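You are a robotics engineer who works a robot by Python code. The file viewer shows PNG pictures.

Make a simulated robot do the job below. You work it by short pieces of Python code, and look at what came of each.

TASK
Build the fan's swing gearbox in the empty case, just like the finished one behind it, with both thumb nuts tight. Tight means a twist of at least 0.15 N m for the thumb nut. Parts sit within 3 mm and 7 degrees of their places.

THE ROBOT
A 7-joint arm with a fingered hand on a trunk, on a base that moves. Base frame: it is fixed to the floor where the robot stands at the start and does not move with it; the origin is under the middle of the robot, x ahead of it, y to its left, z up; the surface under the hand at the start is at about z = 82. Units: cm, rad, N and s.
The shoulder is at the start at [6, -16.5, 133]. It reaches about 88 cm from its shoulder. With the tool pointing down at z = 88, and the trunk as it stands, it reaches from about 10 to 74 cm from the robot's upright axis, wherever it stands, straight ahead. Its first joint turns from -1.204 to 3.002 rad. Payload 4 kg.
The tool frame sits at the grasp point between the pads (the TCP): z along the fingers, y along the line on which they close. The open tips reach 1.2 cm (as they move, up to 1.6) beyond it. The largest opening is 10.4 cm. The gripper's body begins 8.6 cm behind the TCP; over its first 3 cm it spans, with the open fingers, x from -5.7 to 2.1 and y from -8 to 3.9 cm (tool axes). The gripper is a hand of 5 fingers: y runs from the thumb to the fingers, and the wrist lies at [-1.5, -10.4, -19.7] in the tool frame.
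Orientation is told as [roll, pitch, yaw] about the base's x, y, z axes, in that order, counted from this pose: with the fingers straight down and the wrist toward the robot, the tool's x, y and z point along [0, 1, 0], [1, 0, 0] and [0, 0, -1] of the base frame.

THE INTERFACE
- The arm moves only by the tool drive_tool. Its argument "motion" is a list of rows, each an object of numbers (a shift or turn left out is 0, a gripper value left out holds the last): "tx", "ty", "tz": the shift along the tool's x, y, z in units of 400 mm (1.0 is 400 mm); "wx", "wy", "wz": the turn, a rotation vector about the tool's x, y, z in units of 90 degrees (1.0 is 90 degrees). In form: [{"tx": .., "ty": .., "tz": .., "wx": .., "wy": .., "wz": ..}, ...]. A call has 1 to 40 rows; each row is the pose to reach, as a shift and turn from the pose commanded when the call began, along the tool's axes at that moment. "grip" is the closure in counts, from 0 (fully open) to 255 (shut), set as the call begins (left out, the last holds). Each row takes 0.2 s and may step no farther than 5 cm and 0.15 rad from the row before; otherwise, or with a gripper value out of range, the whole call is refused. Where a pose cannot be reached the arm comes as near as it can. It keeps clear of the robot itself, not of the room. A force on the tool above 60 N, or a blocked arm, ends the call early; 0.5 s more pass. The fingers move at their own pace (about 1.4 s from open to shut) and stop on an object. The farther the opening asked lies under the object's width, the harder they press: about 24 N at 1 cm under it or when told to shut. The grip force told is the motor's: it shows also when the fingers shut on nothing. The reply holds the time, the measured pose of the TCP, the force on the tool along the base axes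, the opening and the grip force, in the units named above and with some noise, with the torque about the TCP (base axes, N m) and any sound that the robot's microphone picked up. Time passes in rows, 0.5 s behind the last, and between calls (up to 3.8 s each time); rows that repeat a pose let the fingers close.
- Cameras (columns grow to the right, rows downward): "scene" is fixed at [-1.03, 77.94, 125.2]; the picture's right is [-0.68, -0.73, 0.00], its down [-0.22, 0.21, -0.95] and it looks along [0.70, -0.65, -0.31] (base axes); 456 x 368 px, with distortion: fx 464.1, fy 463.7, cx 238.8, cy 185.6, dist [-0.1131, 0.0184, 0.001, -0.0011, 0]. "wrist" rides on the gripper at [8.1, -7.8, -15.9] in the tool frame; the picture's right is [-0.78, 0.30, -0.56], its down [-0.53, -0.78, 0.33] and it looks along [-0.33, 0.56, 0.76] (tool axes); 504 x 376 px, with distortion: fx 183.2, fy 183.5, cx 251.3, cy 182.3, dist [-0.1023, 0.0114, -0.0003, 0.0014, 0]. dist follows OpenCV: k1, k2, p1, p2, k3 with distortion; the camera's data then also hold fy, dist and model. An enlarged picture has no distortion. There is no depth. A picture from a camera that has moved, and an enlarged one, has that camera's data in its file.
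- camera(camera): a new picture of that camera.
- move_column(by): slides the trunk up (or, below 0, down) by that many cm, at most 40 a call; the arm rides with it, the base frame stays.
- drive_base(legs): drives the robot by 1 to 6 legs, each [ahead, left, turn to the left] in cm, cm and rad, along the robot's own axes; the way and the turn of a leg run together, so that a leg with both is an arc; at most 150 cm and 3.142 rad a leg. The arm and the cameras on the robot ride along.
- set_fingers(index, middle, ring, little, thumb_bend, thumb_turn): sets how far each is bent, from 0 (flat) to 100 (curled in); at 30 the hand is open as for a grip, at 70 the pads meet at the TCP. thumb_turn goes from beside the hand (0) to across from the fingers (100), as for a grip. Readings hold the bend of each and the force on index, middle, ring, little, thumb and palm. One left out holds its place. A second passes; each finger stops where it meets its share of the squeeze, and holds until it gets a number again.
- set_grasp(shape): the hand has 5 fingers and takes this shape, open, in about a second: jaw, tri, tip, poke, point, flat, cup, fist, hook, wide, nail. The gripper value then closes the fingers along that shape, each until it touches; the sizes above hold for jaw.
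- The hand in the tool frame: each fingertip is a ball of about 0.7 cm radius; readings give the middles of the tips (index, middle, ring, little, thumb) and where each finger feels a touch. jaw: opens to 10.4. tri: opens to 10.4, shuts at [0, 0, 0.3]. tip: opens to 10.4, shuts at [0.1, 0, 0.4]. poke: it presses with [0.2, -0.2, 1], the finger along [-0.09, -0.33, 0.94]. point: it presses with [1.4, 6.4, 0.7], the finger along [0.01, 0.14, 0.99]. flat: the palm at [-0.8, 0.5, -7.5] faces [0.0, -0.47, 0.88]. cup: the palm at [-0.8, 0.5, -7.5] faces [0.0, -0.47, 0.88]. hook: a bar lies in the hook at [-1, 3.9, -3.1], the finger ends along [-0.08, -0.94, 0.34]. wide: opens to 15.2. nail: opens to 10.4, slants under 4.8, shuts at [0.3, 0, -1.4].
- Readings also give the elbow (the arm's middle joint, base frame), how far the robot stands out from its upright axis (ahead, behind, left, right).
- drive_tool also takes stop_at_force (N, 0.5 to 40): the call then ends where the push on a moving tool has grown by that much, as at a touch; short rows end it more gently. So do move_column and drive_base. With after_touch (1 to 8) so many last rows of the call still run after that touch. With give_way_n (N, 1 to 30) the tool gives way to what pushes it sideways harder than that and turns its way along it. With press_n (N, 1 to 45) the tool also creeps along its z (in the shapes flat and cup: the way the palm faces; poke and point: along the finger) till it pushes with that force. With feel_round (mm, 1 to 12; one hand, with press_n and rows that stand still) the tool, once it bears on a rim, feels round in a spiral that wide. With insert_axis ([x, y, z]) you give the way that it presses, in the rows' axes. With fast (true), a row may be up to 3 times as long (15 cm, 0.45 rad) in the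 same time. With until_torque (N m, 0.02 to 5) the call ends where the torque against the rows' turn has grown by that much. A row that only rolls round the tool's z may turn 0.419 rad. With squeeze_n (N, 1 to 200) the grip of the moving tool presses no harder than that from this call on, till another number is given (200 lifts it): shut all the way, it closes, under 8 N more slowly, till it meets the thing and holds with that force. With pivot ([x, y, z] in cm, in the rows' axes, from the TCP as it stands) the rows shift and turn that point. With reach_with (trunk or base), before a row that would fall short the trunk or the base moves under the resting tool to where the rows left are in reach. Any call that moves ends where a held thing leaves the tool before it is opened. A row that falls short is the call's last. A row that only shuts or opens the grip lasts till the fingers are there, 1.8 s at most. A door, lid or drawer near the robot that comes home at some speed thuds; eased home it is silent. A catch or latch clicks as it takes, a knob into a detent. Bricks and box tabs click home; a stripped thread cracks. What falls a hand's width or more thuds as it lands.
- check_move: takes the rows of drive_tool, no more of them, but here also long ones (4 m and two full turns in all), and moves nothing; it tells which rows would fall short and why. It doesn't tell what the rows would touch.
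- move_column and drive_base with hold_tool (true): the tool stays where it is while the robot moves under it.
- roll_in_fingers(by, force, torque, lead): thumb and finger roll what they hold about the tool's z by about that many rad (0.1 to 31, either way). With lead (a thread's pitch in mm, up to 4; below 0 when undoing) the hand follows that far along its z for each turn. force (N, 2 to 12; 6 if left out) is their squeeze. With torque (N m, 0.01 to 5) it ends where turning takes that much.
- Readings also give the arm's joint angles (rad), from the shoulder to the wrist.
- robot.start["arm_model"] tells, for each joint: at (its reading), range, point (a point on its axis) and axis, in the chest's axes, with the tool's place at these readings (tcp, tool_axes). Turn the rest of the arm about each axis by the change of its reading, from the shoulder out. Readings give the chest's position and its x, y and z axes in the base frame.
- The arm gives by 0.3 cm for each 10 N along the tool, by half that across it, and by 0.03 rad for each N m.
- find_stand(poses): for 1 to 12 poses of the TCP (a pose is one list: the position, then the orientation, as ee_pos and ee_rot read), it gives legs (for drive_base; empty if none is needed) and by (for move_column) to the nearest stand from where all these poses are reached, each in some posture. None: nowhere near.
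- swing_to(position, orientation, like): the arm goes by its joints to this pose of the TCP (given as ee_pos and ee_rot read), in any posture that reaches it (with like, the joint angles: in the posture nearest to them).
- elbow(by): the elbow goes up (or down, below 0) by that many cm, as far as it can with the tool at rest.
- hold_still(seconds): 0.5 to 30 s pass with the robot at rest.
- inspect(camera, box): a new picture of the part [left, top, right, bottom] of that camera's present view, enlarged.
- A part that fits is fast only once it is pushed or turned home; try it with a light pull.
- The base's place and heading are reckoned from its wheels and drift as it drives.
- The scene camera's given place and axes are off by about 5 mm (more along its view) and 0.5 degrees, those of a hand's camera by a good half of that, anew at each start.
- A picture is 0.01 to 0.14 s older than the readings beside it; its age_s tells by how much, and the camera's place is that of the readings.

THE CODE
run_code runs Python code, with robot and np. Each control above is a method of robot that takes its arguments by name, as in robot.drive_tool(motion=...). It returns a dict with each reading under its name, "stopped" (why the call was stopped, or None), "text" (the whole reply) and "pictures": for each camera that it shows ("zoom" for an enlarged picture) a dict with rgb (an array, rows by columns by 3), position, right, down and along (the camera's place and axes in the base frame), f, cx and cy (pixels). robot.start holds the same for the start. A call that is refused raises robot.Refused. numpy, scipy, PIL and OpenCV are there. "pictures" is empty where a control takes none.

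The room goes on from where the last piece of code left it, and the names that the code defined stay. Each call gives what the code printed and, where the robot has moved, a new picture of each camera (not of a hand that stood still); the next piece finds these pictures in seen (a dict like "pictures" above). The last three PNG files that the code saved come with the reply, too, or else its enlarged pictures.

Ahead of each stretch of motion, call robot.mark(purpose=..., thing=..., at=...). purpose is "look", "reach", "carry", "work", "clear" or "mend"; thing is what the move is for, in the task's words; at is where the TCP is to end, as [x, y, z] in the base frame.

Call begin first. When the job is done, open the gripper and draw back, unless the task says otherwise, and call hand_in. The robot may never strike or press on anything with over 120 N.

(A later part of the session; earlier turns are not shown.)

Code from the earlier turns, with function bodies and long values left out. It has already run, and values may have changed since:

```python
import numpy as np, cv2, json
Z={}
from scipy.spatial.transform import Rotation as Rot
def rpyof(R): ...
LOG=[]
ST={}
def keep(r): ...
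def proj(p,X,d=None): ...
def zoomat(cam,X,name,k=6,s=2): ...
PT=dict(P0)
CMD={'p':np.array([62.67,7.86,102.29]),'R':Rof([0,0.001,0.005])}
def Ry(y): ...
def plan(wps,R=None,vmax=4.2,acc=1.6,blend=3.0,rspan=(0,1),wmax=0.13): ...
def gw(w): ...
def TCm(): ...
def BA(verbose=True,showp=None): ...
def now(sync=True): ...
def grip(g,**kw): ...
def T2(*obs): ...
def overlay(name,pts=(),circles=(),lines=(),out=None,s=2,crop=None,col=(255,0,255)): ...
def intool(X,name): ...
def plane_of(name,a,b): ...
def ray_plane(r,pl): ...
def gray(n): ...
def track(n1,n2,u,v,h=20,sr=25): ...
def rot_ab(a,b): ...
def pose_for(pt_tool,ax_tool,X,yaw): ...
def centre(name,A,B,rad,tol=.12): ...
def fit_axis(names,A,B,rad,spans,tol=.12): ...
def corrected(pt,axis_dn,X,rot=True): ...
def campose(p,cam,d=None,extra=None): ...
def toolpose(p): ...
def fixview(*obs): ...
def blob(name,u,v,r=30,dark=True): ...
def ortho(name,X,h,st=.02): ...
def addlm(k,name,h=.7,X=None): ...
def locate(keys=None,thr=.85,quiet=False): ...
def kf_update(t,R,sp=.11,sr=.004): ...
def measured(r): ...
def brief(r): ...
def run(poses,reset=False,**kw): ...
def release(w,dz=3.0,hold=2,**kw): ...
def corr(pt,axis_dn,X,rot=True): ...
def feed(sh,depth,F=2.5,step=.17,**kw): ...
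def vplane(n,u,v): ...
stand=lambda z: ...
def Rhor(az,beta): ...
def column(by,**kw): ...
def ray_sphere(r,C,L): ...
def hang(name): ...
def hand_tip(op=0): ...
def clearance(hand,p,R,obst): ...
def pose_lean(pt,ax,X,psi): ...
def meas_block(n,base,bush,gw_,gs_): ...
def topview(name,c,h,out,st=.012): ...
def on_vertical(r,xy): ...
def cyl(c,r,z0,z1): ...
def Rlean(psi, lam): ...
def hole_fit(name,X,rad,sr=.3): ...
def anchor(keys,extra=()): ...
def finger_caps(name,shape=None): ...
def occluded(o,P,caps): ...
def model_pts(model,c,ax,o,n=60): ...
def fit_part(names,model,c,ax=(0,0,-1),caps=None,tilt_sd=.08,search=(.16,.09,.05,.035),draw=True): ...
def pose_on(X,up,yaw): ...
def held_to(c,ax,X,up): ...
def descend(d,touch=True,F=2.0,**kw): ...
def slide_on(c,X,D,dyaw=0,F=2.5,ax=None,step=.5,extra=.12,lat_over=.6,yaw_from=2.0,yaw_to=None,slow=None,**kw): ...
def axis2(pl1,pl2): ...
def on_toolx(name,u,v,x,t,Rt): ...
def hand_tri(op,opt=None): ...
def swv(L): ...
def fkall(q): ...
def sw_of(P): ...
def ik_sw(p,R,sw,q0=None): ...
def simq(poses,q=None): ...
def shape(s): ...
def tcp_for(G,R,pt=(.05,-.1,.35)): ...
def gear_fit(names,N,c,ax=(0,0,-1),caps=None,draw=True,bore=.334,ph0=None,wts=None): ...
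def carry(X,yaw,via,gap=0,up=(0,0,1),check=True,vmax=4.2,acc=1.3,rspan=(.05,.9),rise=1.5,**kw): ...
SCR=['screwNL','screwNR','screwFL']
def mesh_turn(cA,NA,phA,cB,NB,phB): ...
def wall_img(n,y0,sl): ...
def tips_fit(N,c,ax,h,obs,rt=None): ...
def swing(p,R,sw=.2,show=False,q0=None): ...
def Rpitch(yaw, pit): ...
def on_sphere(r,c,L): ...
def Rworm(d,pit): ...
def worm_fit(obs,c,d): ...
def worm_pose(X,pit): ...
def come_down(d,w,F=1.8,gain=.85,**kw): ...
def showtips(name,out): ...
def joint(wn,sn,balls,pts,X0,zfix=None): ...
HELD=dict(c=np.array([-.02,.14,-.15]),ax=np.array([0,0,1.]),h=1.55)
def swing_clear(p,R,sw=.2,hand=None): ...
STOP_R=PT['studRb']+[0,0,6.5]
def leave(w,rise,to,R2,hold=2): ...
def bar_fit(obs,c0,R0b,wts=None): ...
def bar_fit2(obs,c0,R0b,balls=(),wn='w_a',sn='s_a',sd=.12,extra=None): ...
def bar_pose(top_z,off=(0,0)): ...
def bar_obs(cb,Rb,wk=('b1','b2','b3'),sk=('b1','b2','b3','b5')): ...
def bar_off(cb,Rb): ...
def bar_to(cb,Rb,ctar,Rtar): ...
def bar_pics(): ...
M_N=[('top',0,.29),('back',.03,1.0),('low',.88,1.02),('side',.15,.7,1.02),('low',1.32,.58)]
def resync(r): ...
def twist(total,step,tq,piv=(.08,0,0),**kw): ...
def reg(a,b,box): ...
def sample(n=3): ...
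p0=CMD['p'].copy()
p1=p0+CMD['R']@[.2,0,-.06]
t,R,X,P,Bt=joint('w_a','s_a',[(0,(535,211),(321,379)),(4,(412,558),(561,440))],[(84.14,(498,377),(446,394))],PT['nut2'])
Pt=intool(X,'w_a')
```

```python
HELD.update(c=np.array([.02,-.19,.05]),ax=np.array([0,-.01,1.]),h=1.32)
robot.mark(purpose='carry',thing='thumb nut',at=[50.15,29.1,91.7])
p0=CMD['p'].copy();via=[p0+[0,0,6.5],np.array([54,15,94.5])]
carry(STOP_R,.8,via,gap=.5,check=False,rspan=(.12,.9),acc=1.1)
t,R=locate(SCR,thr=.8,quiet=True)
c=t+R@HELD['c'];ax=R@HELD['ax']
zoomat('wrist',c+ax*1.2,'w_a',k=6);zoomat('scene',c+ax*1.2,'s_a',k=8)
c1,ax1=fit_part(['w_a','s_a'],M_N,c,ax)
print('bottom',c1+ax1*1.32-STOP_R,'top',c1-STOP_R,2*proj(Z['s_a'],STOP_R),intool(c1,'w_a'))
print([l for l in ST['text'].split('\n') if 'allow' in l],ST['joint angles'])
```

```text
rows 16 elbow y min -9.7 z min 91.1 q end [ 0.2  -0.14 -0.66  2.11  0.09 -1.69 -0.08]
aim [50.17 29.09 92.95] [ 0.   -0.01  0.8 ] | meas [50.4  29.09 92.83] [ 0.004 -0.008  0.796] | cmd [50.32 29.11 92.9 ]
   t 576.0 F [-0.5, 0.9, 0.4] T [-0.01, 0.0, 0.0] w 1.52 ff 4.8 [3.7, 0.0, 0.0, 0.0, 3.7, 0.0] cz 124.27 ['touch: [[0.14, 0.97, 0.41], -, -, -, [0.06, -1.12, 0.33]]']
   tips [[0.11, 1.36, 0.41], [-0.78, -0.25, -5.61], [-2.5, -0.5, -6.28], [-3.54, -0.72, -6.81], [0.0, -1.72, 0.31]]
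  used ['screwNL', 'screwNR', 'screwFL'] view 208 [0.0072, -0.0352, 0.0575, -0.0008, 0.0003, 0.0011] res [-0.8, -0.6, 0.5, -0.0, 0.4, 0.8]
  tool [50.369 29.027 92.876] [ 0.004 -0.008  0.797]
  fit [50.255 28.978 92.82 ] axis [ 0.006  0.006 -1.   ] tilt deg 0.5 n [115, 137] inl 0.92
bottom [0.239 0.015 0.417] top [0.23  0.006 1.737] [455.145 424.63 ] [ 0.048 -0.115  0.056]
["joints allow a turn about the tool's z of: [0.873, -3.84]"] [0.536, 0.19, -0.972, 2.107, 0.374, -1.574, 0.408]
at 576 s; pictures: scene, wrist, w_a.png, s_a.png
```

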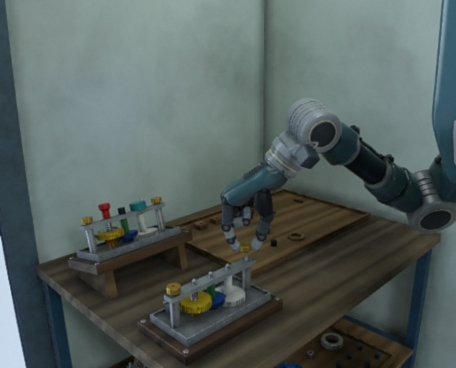

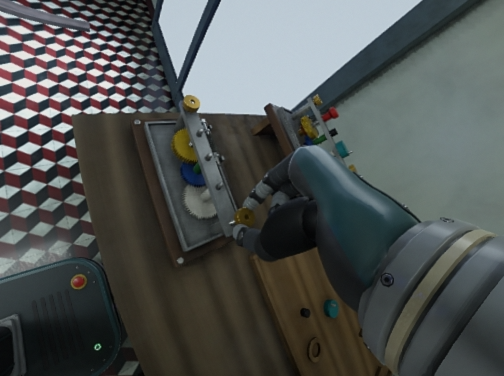

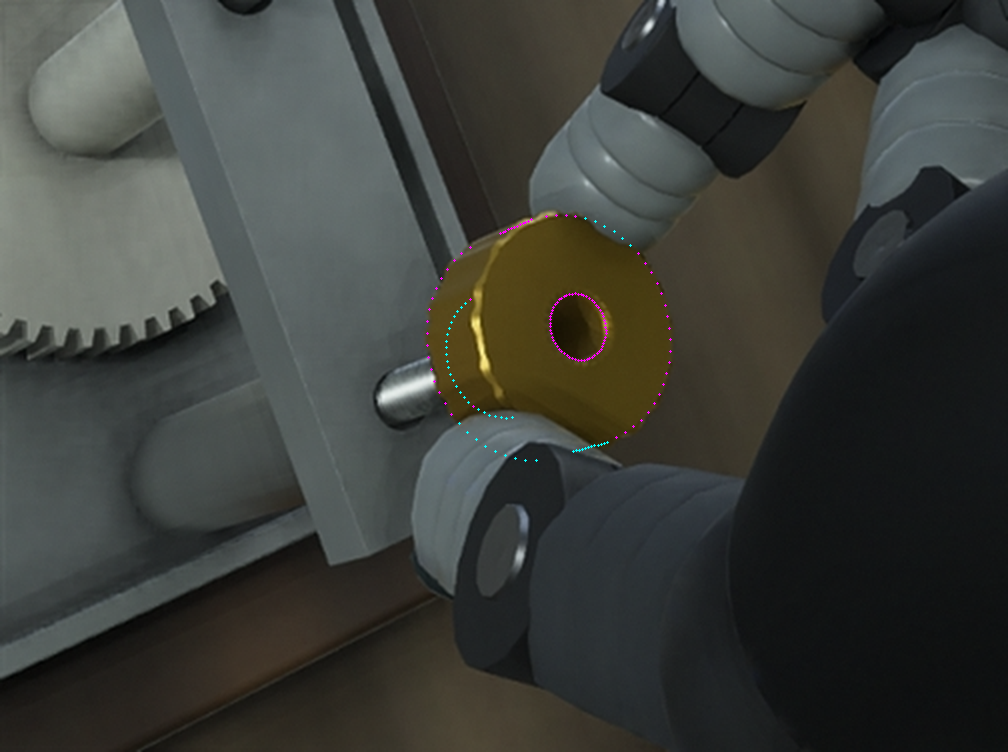

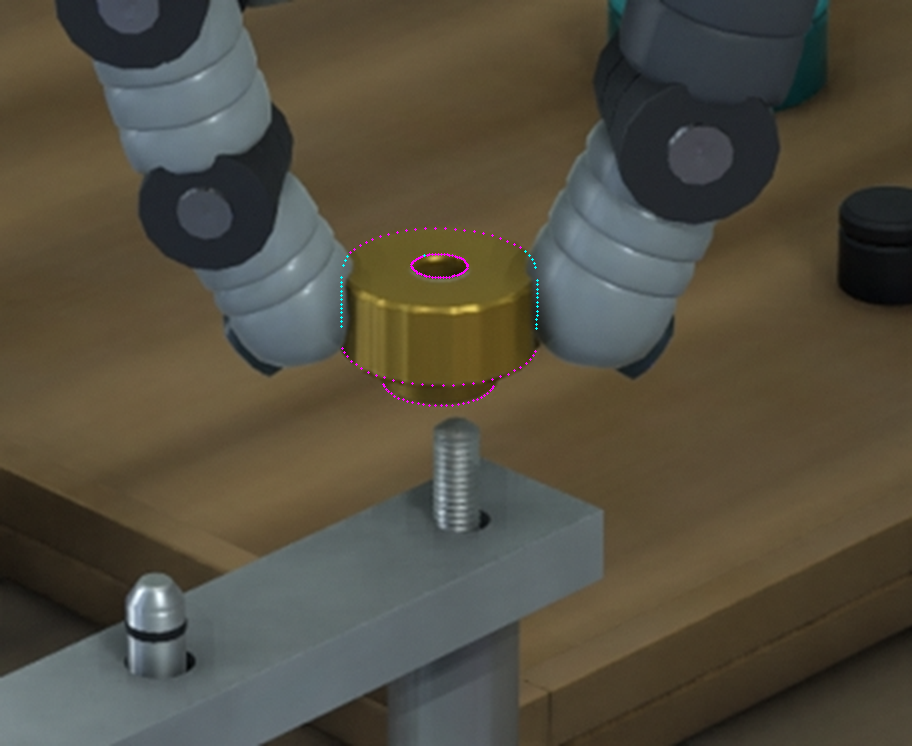

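```python
p0,Rc=CMD['p'].copy(),CMD['R'].copy();lat=np.array([-.23,-.02,0])
ps=[(p0+lat*min(1,z/.14)-[0,0,z],Rc) for z in (.06,.14,.26,.4,.55,.7,.85,1.0,1.1,1.18,1.25)]
r=run(ps,stop_at_force=1.8);print(r['stopped'])
t,R=locate(SCR,thr=.8,quiet=True)
c=t+R@np.array([.048,-.115,.056]);ax=R@HELD['ax']
zoomat('wrist',c+ax*1.0,'w_a',k=6);zoomat('scene',STOP_R+[0,0,.4],'s_a',k=8)
c1,ax1=fit_part(['w_a','s_a'],M_N,c,ax)
print('bottom',c1+ax1*1.32-STOP_R,'top',c1-STOP_R,intool(c1,'w_a'))
```

```text
aim [50.09 29.09 91.65] [ 0.    -0.009  0.798] | meas [50.09 29.09 91.85] [ 0.003 -0.009  0.796] | cmd [50.1  29.09 91.73]
   t 578.4 F [0.4, 0.6, -0.4] T [-0.01, 0.02, 0.03] w 1.72 ff 4.8 [4.1, 0.1, 0.0, 0.0, 3.7, 0.0] cz 124.27 ['touch: [[0.05, 0.83, 0.4], -, -, -, [0.01, -1.08, 0.33]]']
   tips [[0.05, 1.48, 0.41], [-0.78, -0.25, -5.61], [-2.52, -0.53, -6.35], [-3.54, -0.72, -6.81], [0.06, -1.75, 0.22]]
None
  used ['screwNL', 'screwNR'] view 209 [-0.0101, -0.0457, -0.0005, -0.0016, 0.0002, 0.0013] res [-0.2, 0.1, 0.2, 0.1]
  tool [50.02  29.047 91.835] [ 0.002 -0.009  0.798]
  fit [49.885 29.051 91.799] axis [ 0.108 -0.12  -0.987] tilt deg 9.3 n [132, 142] inl 0.92
bottom [ 0.002 -0.079 -0.586] top [-0.14   0.079  0.717] [ 0.1   -0.091  0.035]
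at 578 s; pictures: scene, wrist, w_a.png, s_a.png
```

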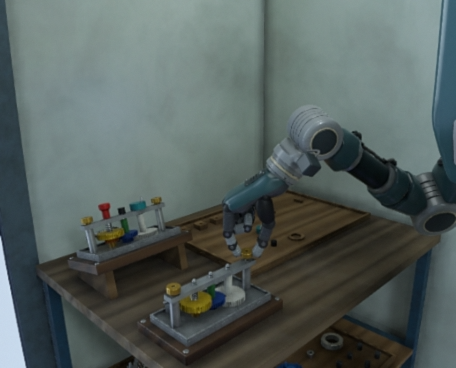

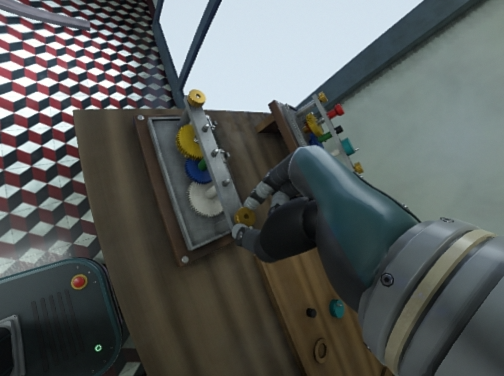

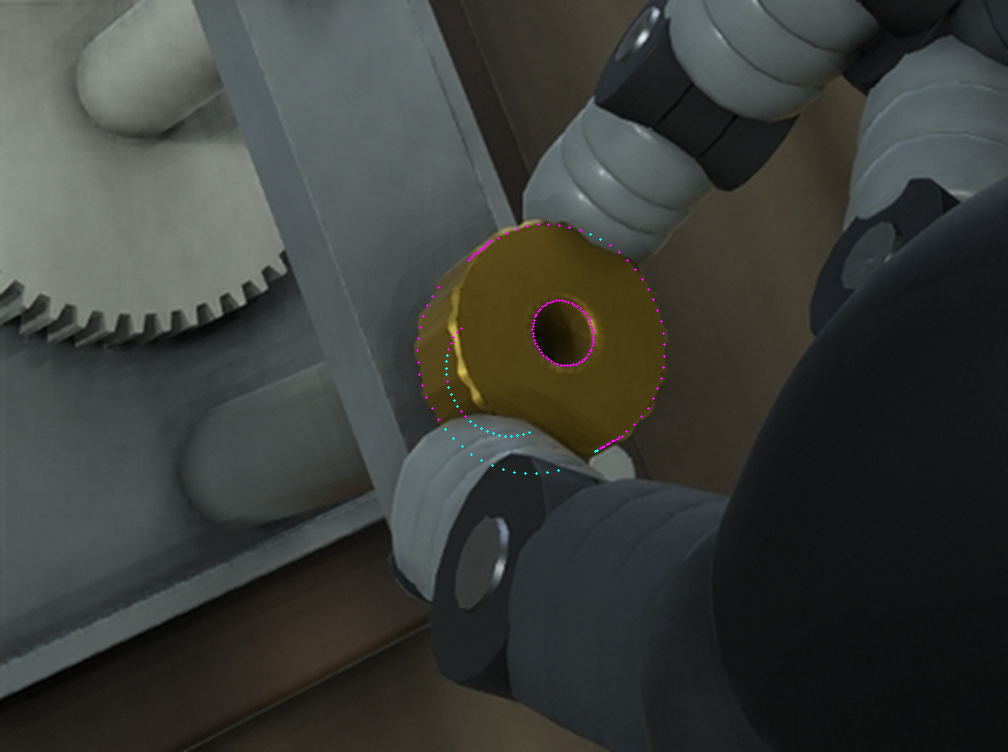

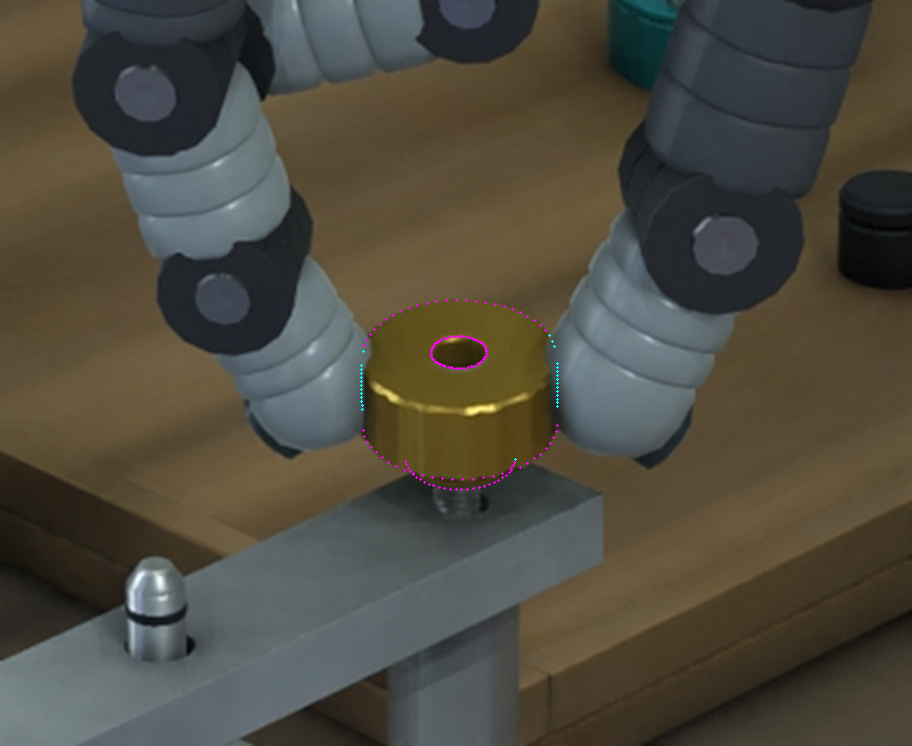

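```python
p0,Rc=CMD['p'].copy(),CMD['R'].copy();Q=Rot.from_rotvec(Rot.from_matrix(rot_ab(ax1,[0,0,-1])).as_rotvec()*.45).as_matrix()
piv=c1+ax1*.35;tgt=np.r_[STOP_R[:2]+[.01,-.03],piv[2]]
r=run(plan([tgt+Q@(p0-piv)],Q@Rc,vmax=.1,acc=.1),stop_at_force=2.5);print(r['stopped'])
t,R=locate(SCR,thr=.8,quiet=True)
c=t+R@np.array([.07,-.1,.05])
zoomat('wrist',c+ax*1.0,'w_a',k=6);zoomat('scene',STOP_R+[0,0,.4],'s_a',k=8)
c1,ax1=fit_part(['w_a','s_a'],M_N,c,ax1*.3+np.array([0,0,-.7]))
print('bottom',c1+ax1*1.32-STOP_R,'top',c1-STOP_R,intool(c1,'w_a'))
```

```text
aim [50.22 29.01 91.72] [ 0.074 -0.014  0.797] | meas [50.12 29.04 91.62] [ 0.072 -0.014  0.798] | cmd [50.22 29.01 91.72]
   t 579.2 F [0.2, 1.4, -1.9] T [-0.02, 0.02, -0.02] w 1.63 ff 4.7 [4.1, 0.0, 0.0, 0.0, 3.4, 0.1] cz 124.27 ['touch: [[0.03, 0.93, 0.44], -, -, -, [0.06, -1.06, 0.37]]']
   tips [[0.05, 1.48, 0.41], [-0.78, -0.25, -5.61], [-2.52, -0.53, -6.35], [-3.54, -0.72, -6.81], [0.06, -1.75, 0.22]]
None
  used ['screwNL', 'screwNR', 'screwFL'] view 210 [-0.0005, -0.1007, 0.0805, -0.0018, 0.0006, 0.0004] res [-0.3, -0.8, 0.5, 0.4, -0.0, 0.6]
  tool [50.129 28.983 91.675] [ 0.072 -0.012  0.799]
  fit [50.015 28.954 91.591] axis [ 0.009 -0.011 -1.   ] tilt deg 0.8 n [123, 140] inl 0.95
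bottom [ 0.003 -0.032 -0.812] top [-0.01  -0.018  0.508] [ 0.055 -0.101  0.087]
at 579 s; pictures: scene, wrist, w_a.png, s_a.png
```

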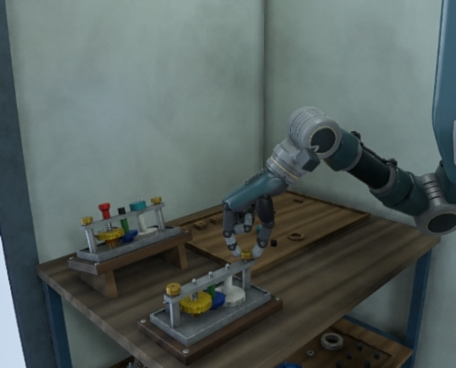

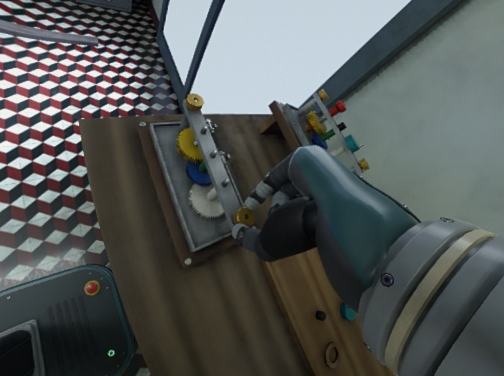

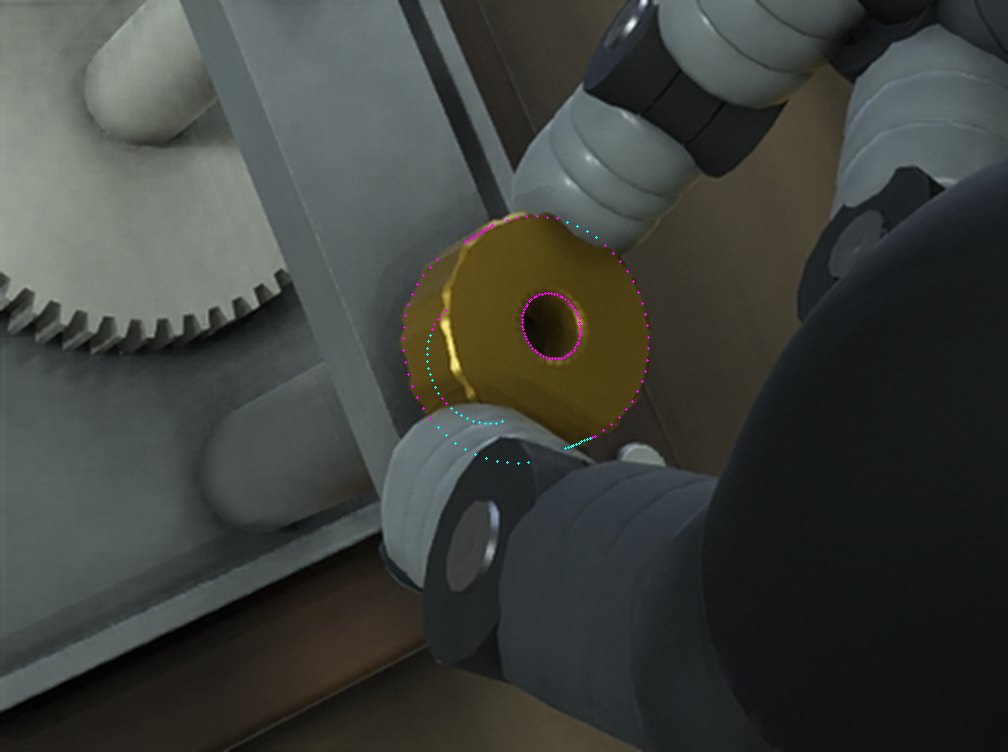

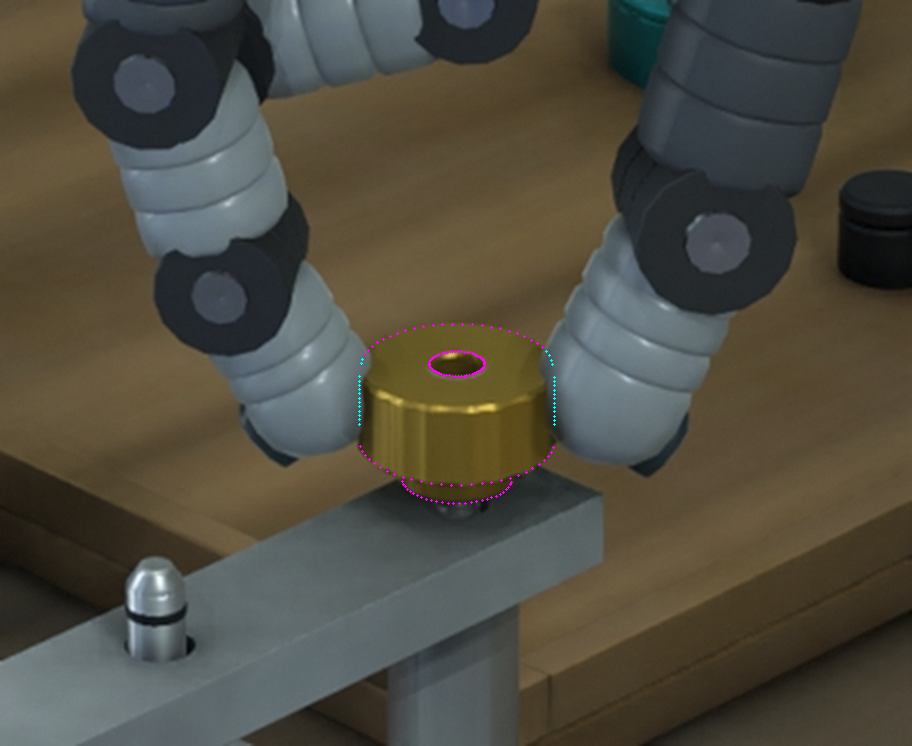

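```python
robot.mark(purpose='work',thing='thumb nut',at=[50.05,29.0,91.25])
R1=Ry(.8);d=tcp_for(c1,R1,(.03,-.04,-.03))-t;print(d)
p1=CMD['p']+d-[.04,-.02,.06]
r=run([(CMD['p'].copy(),CMD['R']),(p1,R1)],grip=gw(2.45),squeeze_n=20)
t,R=locate(SCR,thr=.8,quiet=True);P=R.T@(c1-t);print(P)
zoomat('scene',STOP_R+[0,0,-.1],'s_b0',k=14)
if np.abs(P[:2]-[.03,-.04]).max()<.16 and abs(P[2]+.03)<.15:
    r=keep(robot.roll_in_fingers(by=18.5,force=6,lead=1.0,torque=.2));print(r['text'][:140],'...',r['text'][-200:]);resync(r)
zoomat('scene',STOP_R+[0,0,-.1],'s_b',k=14);print(reg('s_b0','s_b',(400,200,520,280)))
```

```text
[-0.064 -0.021 -0.114]
aim [50.12 29.01 91.55] [0.  0.  0.8] | meas [50.04 29.02 91.58] [-0.    -0.003  0.807] | cmd [50.12 29.01 91.55]
   t 580.9 F [0.2, -1.1, -1.3] T [0.02, -0.02, -0.01] w 2.39 ff 0.1 [0.0, 0.0, 0.0, 0.0, 0.0, 0.1] cz 124.27 []
   tips [[0.07, 2.08, 0.41], [-0.87, -0.51, -4.9], [-2.45, -0.71, -5.62], [-3.59, -0.88, -6.32], [0.03, -2.09, 0.32]]
  used ['screwNL', 'screwNR'] view 211 [0.0274, -0.0394, 0.0303, -0.0009, -0.0009, 0.0005] res [-0.1, -0.1, 0.2, 0.1]
  tool [50.047 28.952 91.6  ] [-0.    -0.002  0.807]
[ 0.024 -0.02   0.009]
t: 630.8
ee_pos: [50.05, 29.02, 91.34]
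ee_rot: [-0.002, -0.003, 0.807]
force: [0.2, 0.6, -0.9]
mean force: [0.23, 0.35, -0.13]
torque: [0.01 ... , 0.01]
stands out: [45.2, 24.0, 24.0, 29.4]
chest position: [11.36, 15.55, 124.27]
chest axes: [[1.0, 0.006, -0.0018], [-0.006, 1.0, 0.0011], [0.0018, -0.001, 1.0]]
fingers rolled: 18.448
strokes: 24
(array([ 5.83, -0.91]), 0.24)
at 631 s; pictures: scene, wrist, s_b0.png, s_b.png
```

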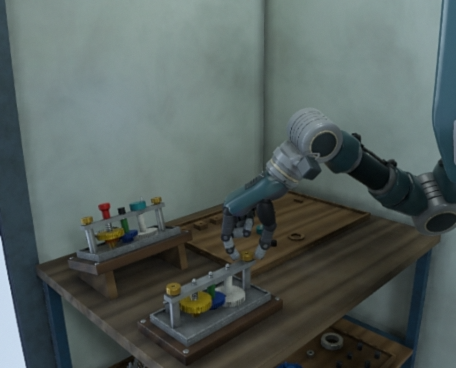

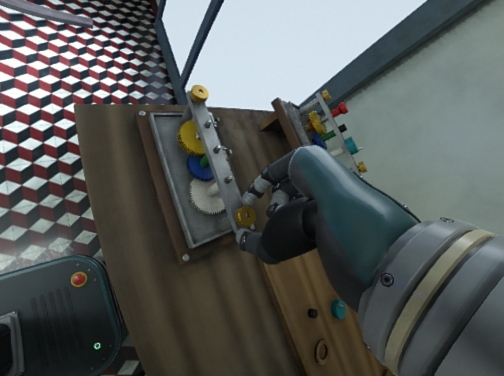

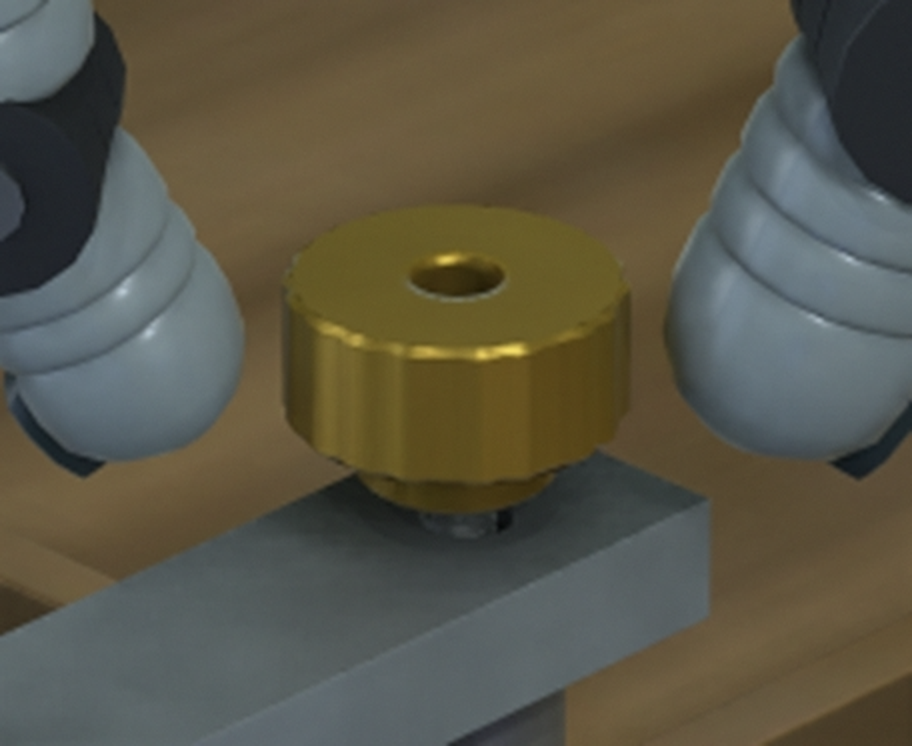

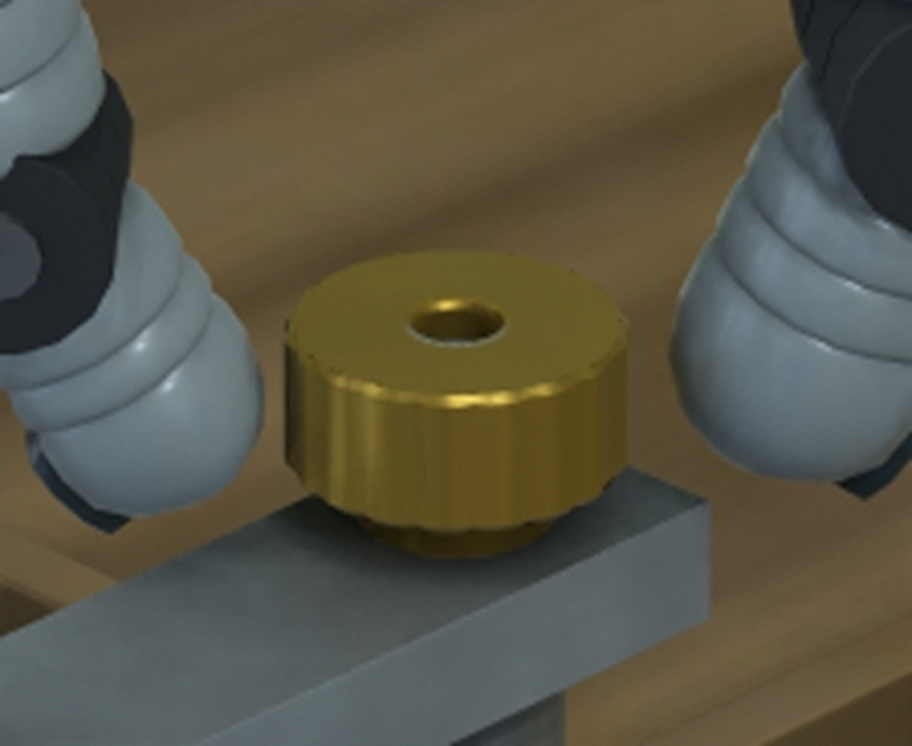

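```python
NR=STOP_R+[-.01,-.018,.2]
t,R=locate(SCR,thr=.8,quiet=True);P=R.T@(NR-t);print(P)
d=R@(P-np.array([.0,-.04,-.07]))
Z['s_b0']=Z['s_b']
r=run([(CMD['p']+d,Ry(.805))]*4,grip=255,squeeze_n=200)
r=twist(.6,.04,.21,piv=(0,0,0))
sample(2)
zoomat('wrist',STOP_R+[0,0,0],'w_a',k=6);zoomat('scene',STOP_R+[0,0,-.1],'s_b',k=14);print(ST['joint angles'])
```

```text
used ['screwNL', 'screwNR'] view 212 [-0.0353, -0.0249, 0.004, -0.0006, 0.0009, 0.0004] res [-0.1, -0.0, 0.0, 0.1]
  tool [50.022 28.907 91.275] [ 0.001 -0.002  0.807]
[ 0.037  0.029 -0.008]
aim [50.08 29.05 91.25] [0.    0.    0.805] | meas [50.07 29.07 91.25] [-0.001 -0.002  0.806] | cmd [50.08 29.05 91.25]
   t 632.1 F [-0.2, -1.8, 0.0] T [0.0, 0.01, -0.03] w 1.27 ff 23.7 [21.9, 0.0, 0.0, 0.0, 23.3, 0.0] cz 124.27 ['mean force: [-0.55, -0.93, 0.21]', 'touch: [[0.03, 1.06, 0.38], -, -, -, [-0.04, -1.02, 0.28]]']
   tips [[0.11, 1.34, 0.37], [-0.8, -0.27, -5.22], [-2.42, -0.68, -6.1], [-3.6, -0.8, -6.51], [-0.17, -1.49, 0.31]]
meas [50.02 29.01 91.17] [0.004 0.    0.204]
   t 635.4 F [-1.2, -1.3, 0.7] T [0.0, -0.05, 0.09] w 1.19 ff 24.2 [23.5, 0.0, 0.1, 0.1, 25.3, 0.1] cz 124.13 ['touch: [[0.11, 1.05, 0.42], -, -, -, [-0.02, -1.03, 0.27]]']
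   tips [[0.13, 1.45, 0.36], [-0.88, -0.16, -5.9], [-2.45, -0.47, -6.46], [-3.78, -0.56, -7.03], [-0.17, -1.49, 0.31]]
636.0 T [0.02, -0.03, 0.08] F [-0.52, -0.97, 0.59] [23.5, 0.1, 0.0, 0.0, 25.1, 0.1] [[0.13, 1.45, 0.36], [-0.88, -0.16, -5.9], [-0.17, -1.49, 0.31]] ['touch: [[0.14, 1.01, 0.42], -, -, -, [0.01, -0.98, 0.25]]']
636.5 T [0.0, -0.02, 0.06] F [-0.88, -1.26, 0.54] [23.3, 0.0, 0.1, 0.0, 25.2, 0.0] [[0.13, 1.45, 0.36], [-0.88, -0.16, -5.9], [-0.17, -1.49, 0.31]] ['touch: [[0.15, 1.0, 0.39], -, -, -, [0.07, -1.03, 0.34]]']
[0.415, 0.033, -1.04, 2.066, -0.115, -1.819, 0.829]
at 636 s; pictures: scene, wrist, w_a.png, s_b.png
```

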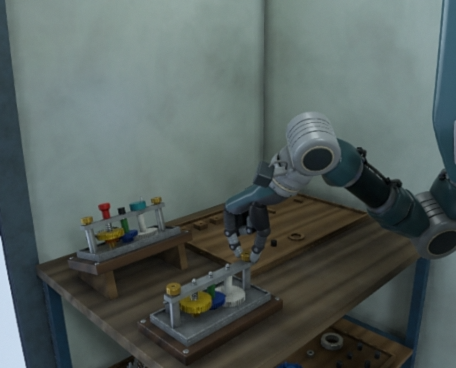

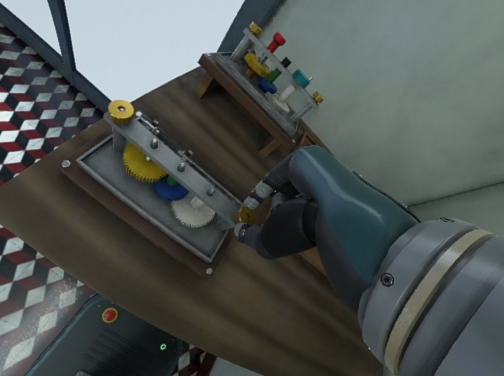

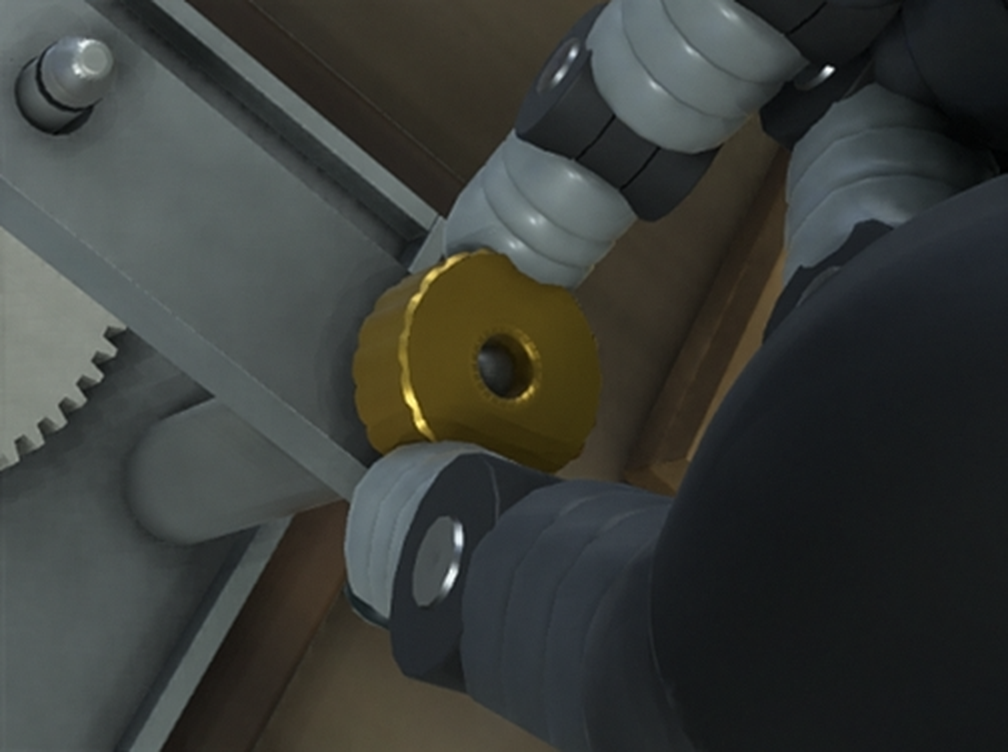

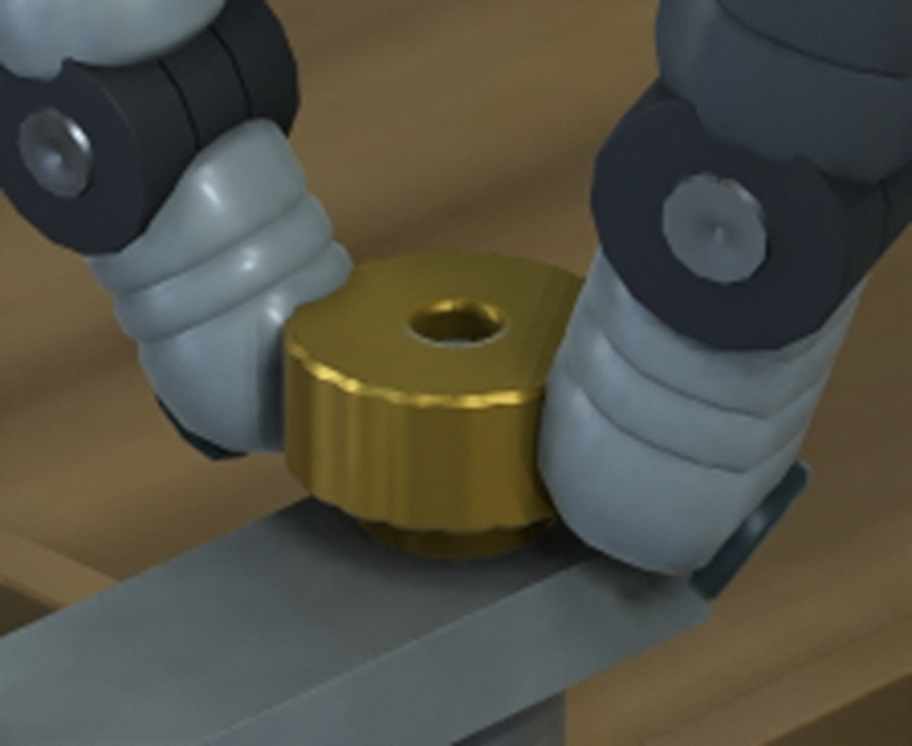

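```python
p0=CMD['p'].copy()
ps=[(p0,CMD['R'].copy())]*2+plan([p0+[0,0,.02]],Ry(.85),vmax=.3,acc=.3)
r=run(ps,grip=gw(2.7),squeeze_n=20)
t,R=locate(SCR,thr=.8,quiet=True);P=R.T@(NR-t);print(P)
d=R@(P-np.array([.0,-.04,-.07]))
if np.linalg.norm(d)<.25:
    r=run([(CMD['p']+d*.8,Ry(.85))]*4,grip=255,squeeze_n=200)
    r=twist(.64,.04,.23,piv=(0,0,0))
    sample(2)
zoomat('wrist',STOP_R+[0,0,0],'w_a',k=6);zoomat('scene',STOP_R+[0,0,-.1],'s_b',k=14);print(ST['joint angles'])
```

```text
aim [50.08 29.05 91.27] [0.   0.   0.85] | meas [50.07 29.14 91.3 ] [-0.004 -0.003  0.843] | cmd [50.08 29.05 91.27]
   t 639.2 F [0.3, 0.0, -0.1] T [0.05, 0.03, 0.01] w 2.54 ff 0.1 [0.1, 0.1, 0.0, 0.1, 0.1, 0.0] cz 124.13 []
   tips [[0.04, 2.09, 0.4], [-0.77, -0.41, -4.71], [-2.47, -0.7, -5.55], [-3.58, -1.03, -6.22], [-0.01, -2.16, 0.32]]
  used ['screwNL', 'screwNR'] view 217 [0.0227, -0.06, -0.0195, -0.0015, -0.0004, -0.0026] res [0.3, 0.1, -0.2, 0.1]
  tool [50.027 29.021 91.32 ] [-0.004 -0.004  0.841]
[-0.035 -0.058  0.037]
aim [50.09 29.03 91.18] [0.   0.   0.85] | meas [49.96 29.1  91.32] [-0.    -0.005  0.842] | cmd [50.09 29.03 91.18]
   t 641.2 F [-2.8, -2.4, 11.2] T [-0.27, 0.14, 0.02] w 0.67 ff 24.2 [24.6, 0.0, 0.0, 0.0, 19.5, 0.1] cz 124.11 ['mean force: [0.46, 0.37, 2.35]', 'touch: [[0.14, 1.08, 0.33], -, -, -, [-0.63, -0.92, 0.11]]']
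   tips [[0.23, 0.98, 0.41], [-0.8, -0.22, -5.86], [-2.5, -0.61, -6.5], [-3.54, -0.71, -6.93], [-0.75, -1.0, 0.27]]
meas [50.97 29.39 91.13] [-0.008 -0.006  0.755]
   t 642.4 F [11.1, 8.0, -1.0] T [0.02, 0.02, -0.06] w 0.16 ff 24.0 [16.1, 0.0, 0.0, 0.0, 0.1, 0.0] cz 124.23 ['touch: [[0.21, 0.16, -0.06], -, -, -, -]', 'stopped in row 4: the held thing left the tool; the commanded pose is now the measured one']
   tips [[0.38, 0.13, 0.24], [-0.8, -0.22, -5.86], [-2.52, -0.49, -6.57], [-3.69, -0.48, -7.06], [-0.38, 1.26, -0.55]]
642.9 T [0.0, 0.02, -0.04] F [11.02, 8.0, -2.16] [16.5, 0.1, 0.0, 0.0, 0.0, 0.1] [[0.38, 0.13, 0.24], [-0.8, -0.22, -5.86], [-0.38, 1.26, -0.55]] ['touch: [[0.21, 0.21, 0.02], -, -, -, -]']
643.4 T [0.02, 0.0, -0.07] F [11.0, 8.47, -2.21] [16.2, 0.0, 0.0, 0.0, 0.1, 0.0] [[0.38, 0.13, 0.24], [-0.8, -0.22, -5.86], [-0.38, 1.26, -0.55]] ['touch: [[0.27, 0.2, 0.06], -, -, -, -]']
[0.508, 0.183, -0.988, 2.077, 0.311, -1.548, 0.426]
at 643 s; pictures: scene, wrist, w_a.png, s_b.png
```

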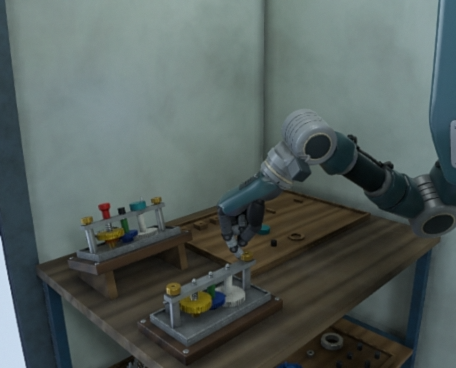

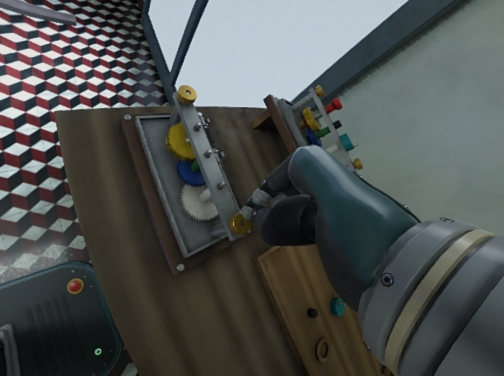

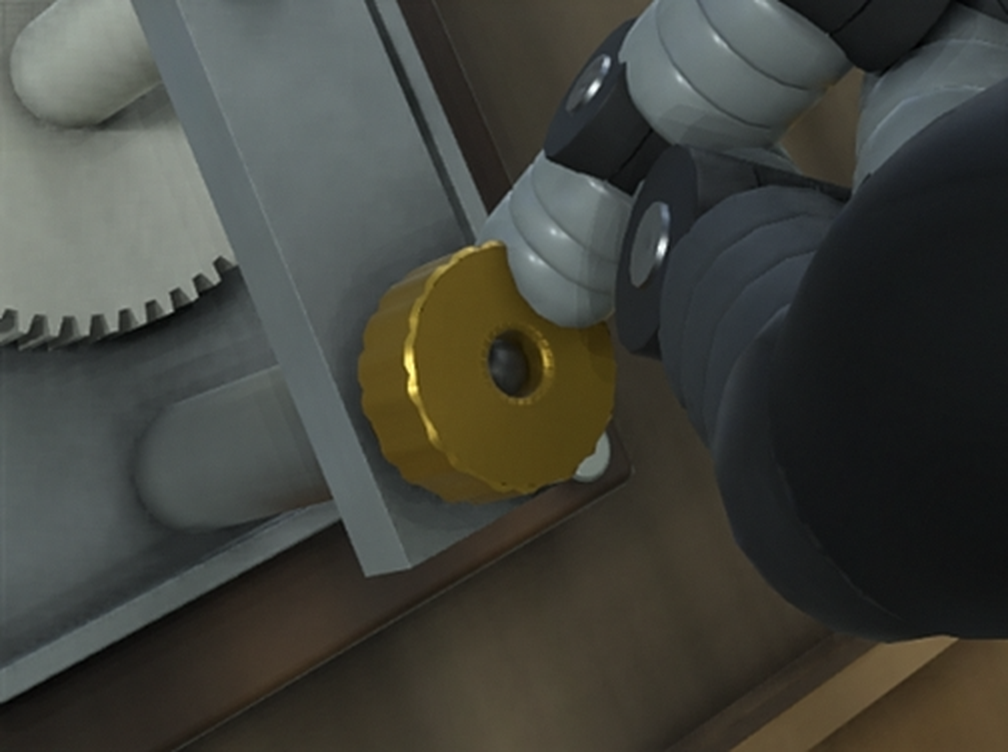

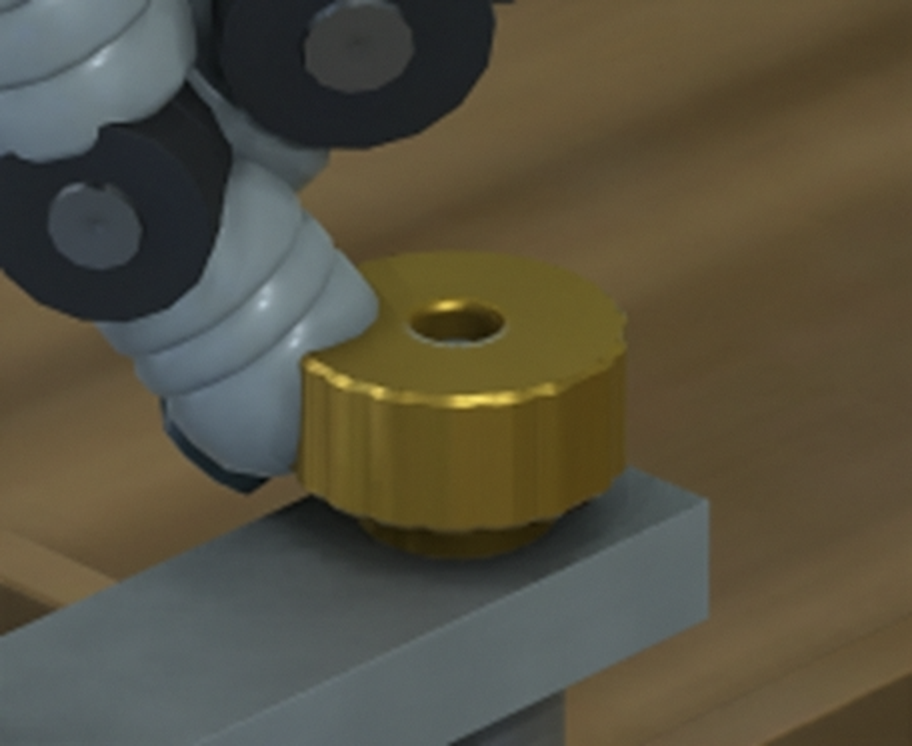

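```python
robot.mark(purpose='mend',thing='thumb nut',at=[50.05,29.0,91.3])
resync(LOG[-1]);p0=CMD['p'].copy();Rc=CMD['R'].copy()
r=run([(p0+Rc@[0,.15,-.1],Rc),(p0+Rc@[0,.35,-.5],Rc),(p0+Rc@[0,.4,-1.2],Rc),(p0+Rc@[0,.2,-1.8],Rc)],grip=255,squeeze_n=1.5)
zoomat('wrist',STOP_R+[0,0,1],'w_a',k=5);zoomat('scene',STOP_R+[0,0,1],'s_a',k=8)
```

```text
Traceback (most recent call last):
  File "code291", line 2, in <module>
    resync(LOG[-1]);p0=CMD['p'].copy();Rc=CMD['R'].copy()
    ~~~~~~^^^^^^^^^
  File "code263", line 5, in resync
    t,R=measured(r);CMD['p']=t.copy();CMD['R']=R.copy();KF['P']=np.diag([.08]*3+[.003]*3)**2
        ~~~~~~~~^^^
  File "code39", line 6, in measured
    p=r['pictures'].get('wrist') or robot.camera(camera='wrist')['pictures']['wrist']
      ~^^^^^^^^^^^^
KeyError: 'pictures'
at 643 s; pictures: none, as the robot has not moved
```

```python
p0=CMD['p'].copy();Rc=CMD['R'].copy();print(p0,rpyof(Rc))
r=run([(p0+Rc@[0,.15,-.1],Rc),(p0+Rc@[0,.35,-.5],Rc),(p0+Rc@[0,.4,-1.2],Rc),(p0+Rc@[0,.2,-1.8],Rc)],grip=255,squeeze_n=1.5)
zoomat('wrist',STOP_R+[0,0,1],'w_a',k=5);zoomat('scene',STOP_R+[0,0,1],'s_a',k=8)
```

```text
[50.972 29.395 91.133] [-0.008 -0.006  0.755]
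aim [51.1  29.53 92.93] [-0.008 -0.006  0.755] | meas [50.75 29.26 92.88] [-0.003 -0.003  0.758] | cmd [50.98 29.44 92.91]
   t 644.8 F [0.5, 0.3, -1.1] T [-0.01, -0.01, -0.01] w 0.15 ff 1.4 [0.0, 0.0, 0.1, 0.0, 0.1, 0.1] cz 124.18 []
   tips [[0.23, -0.01, 0.29], [-0.81, -0.45, -5.34], [-2.54, -0.52, -6.06], [-3.55, -0.71, -6.6], [-0.4, 0.89, -0.44]]
at 645 s; pictures: scene, wrist, w_a.png, s_a.png
```

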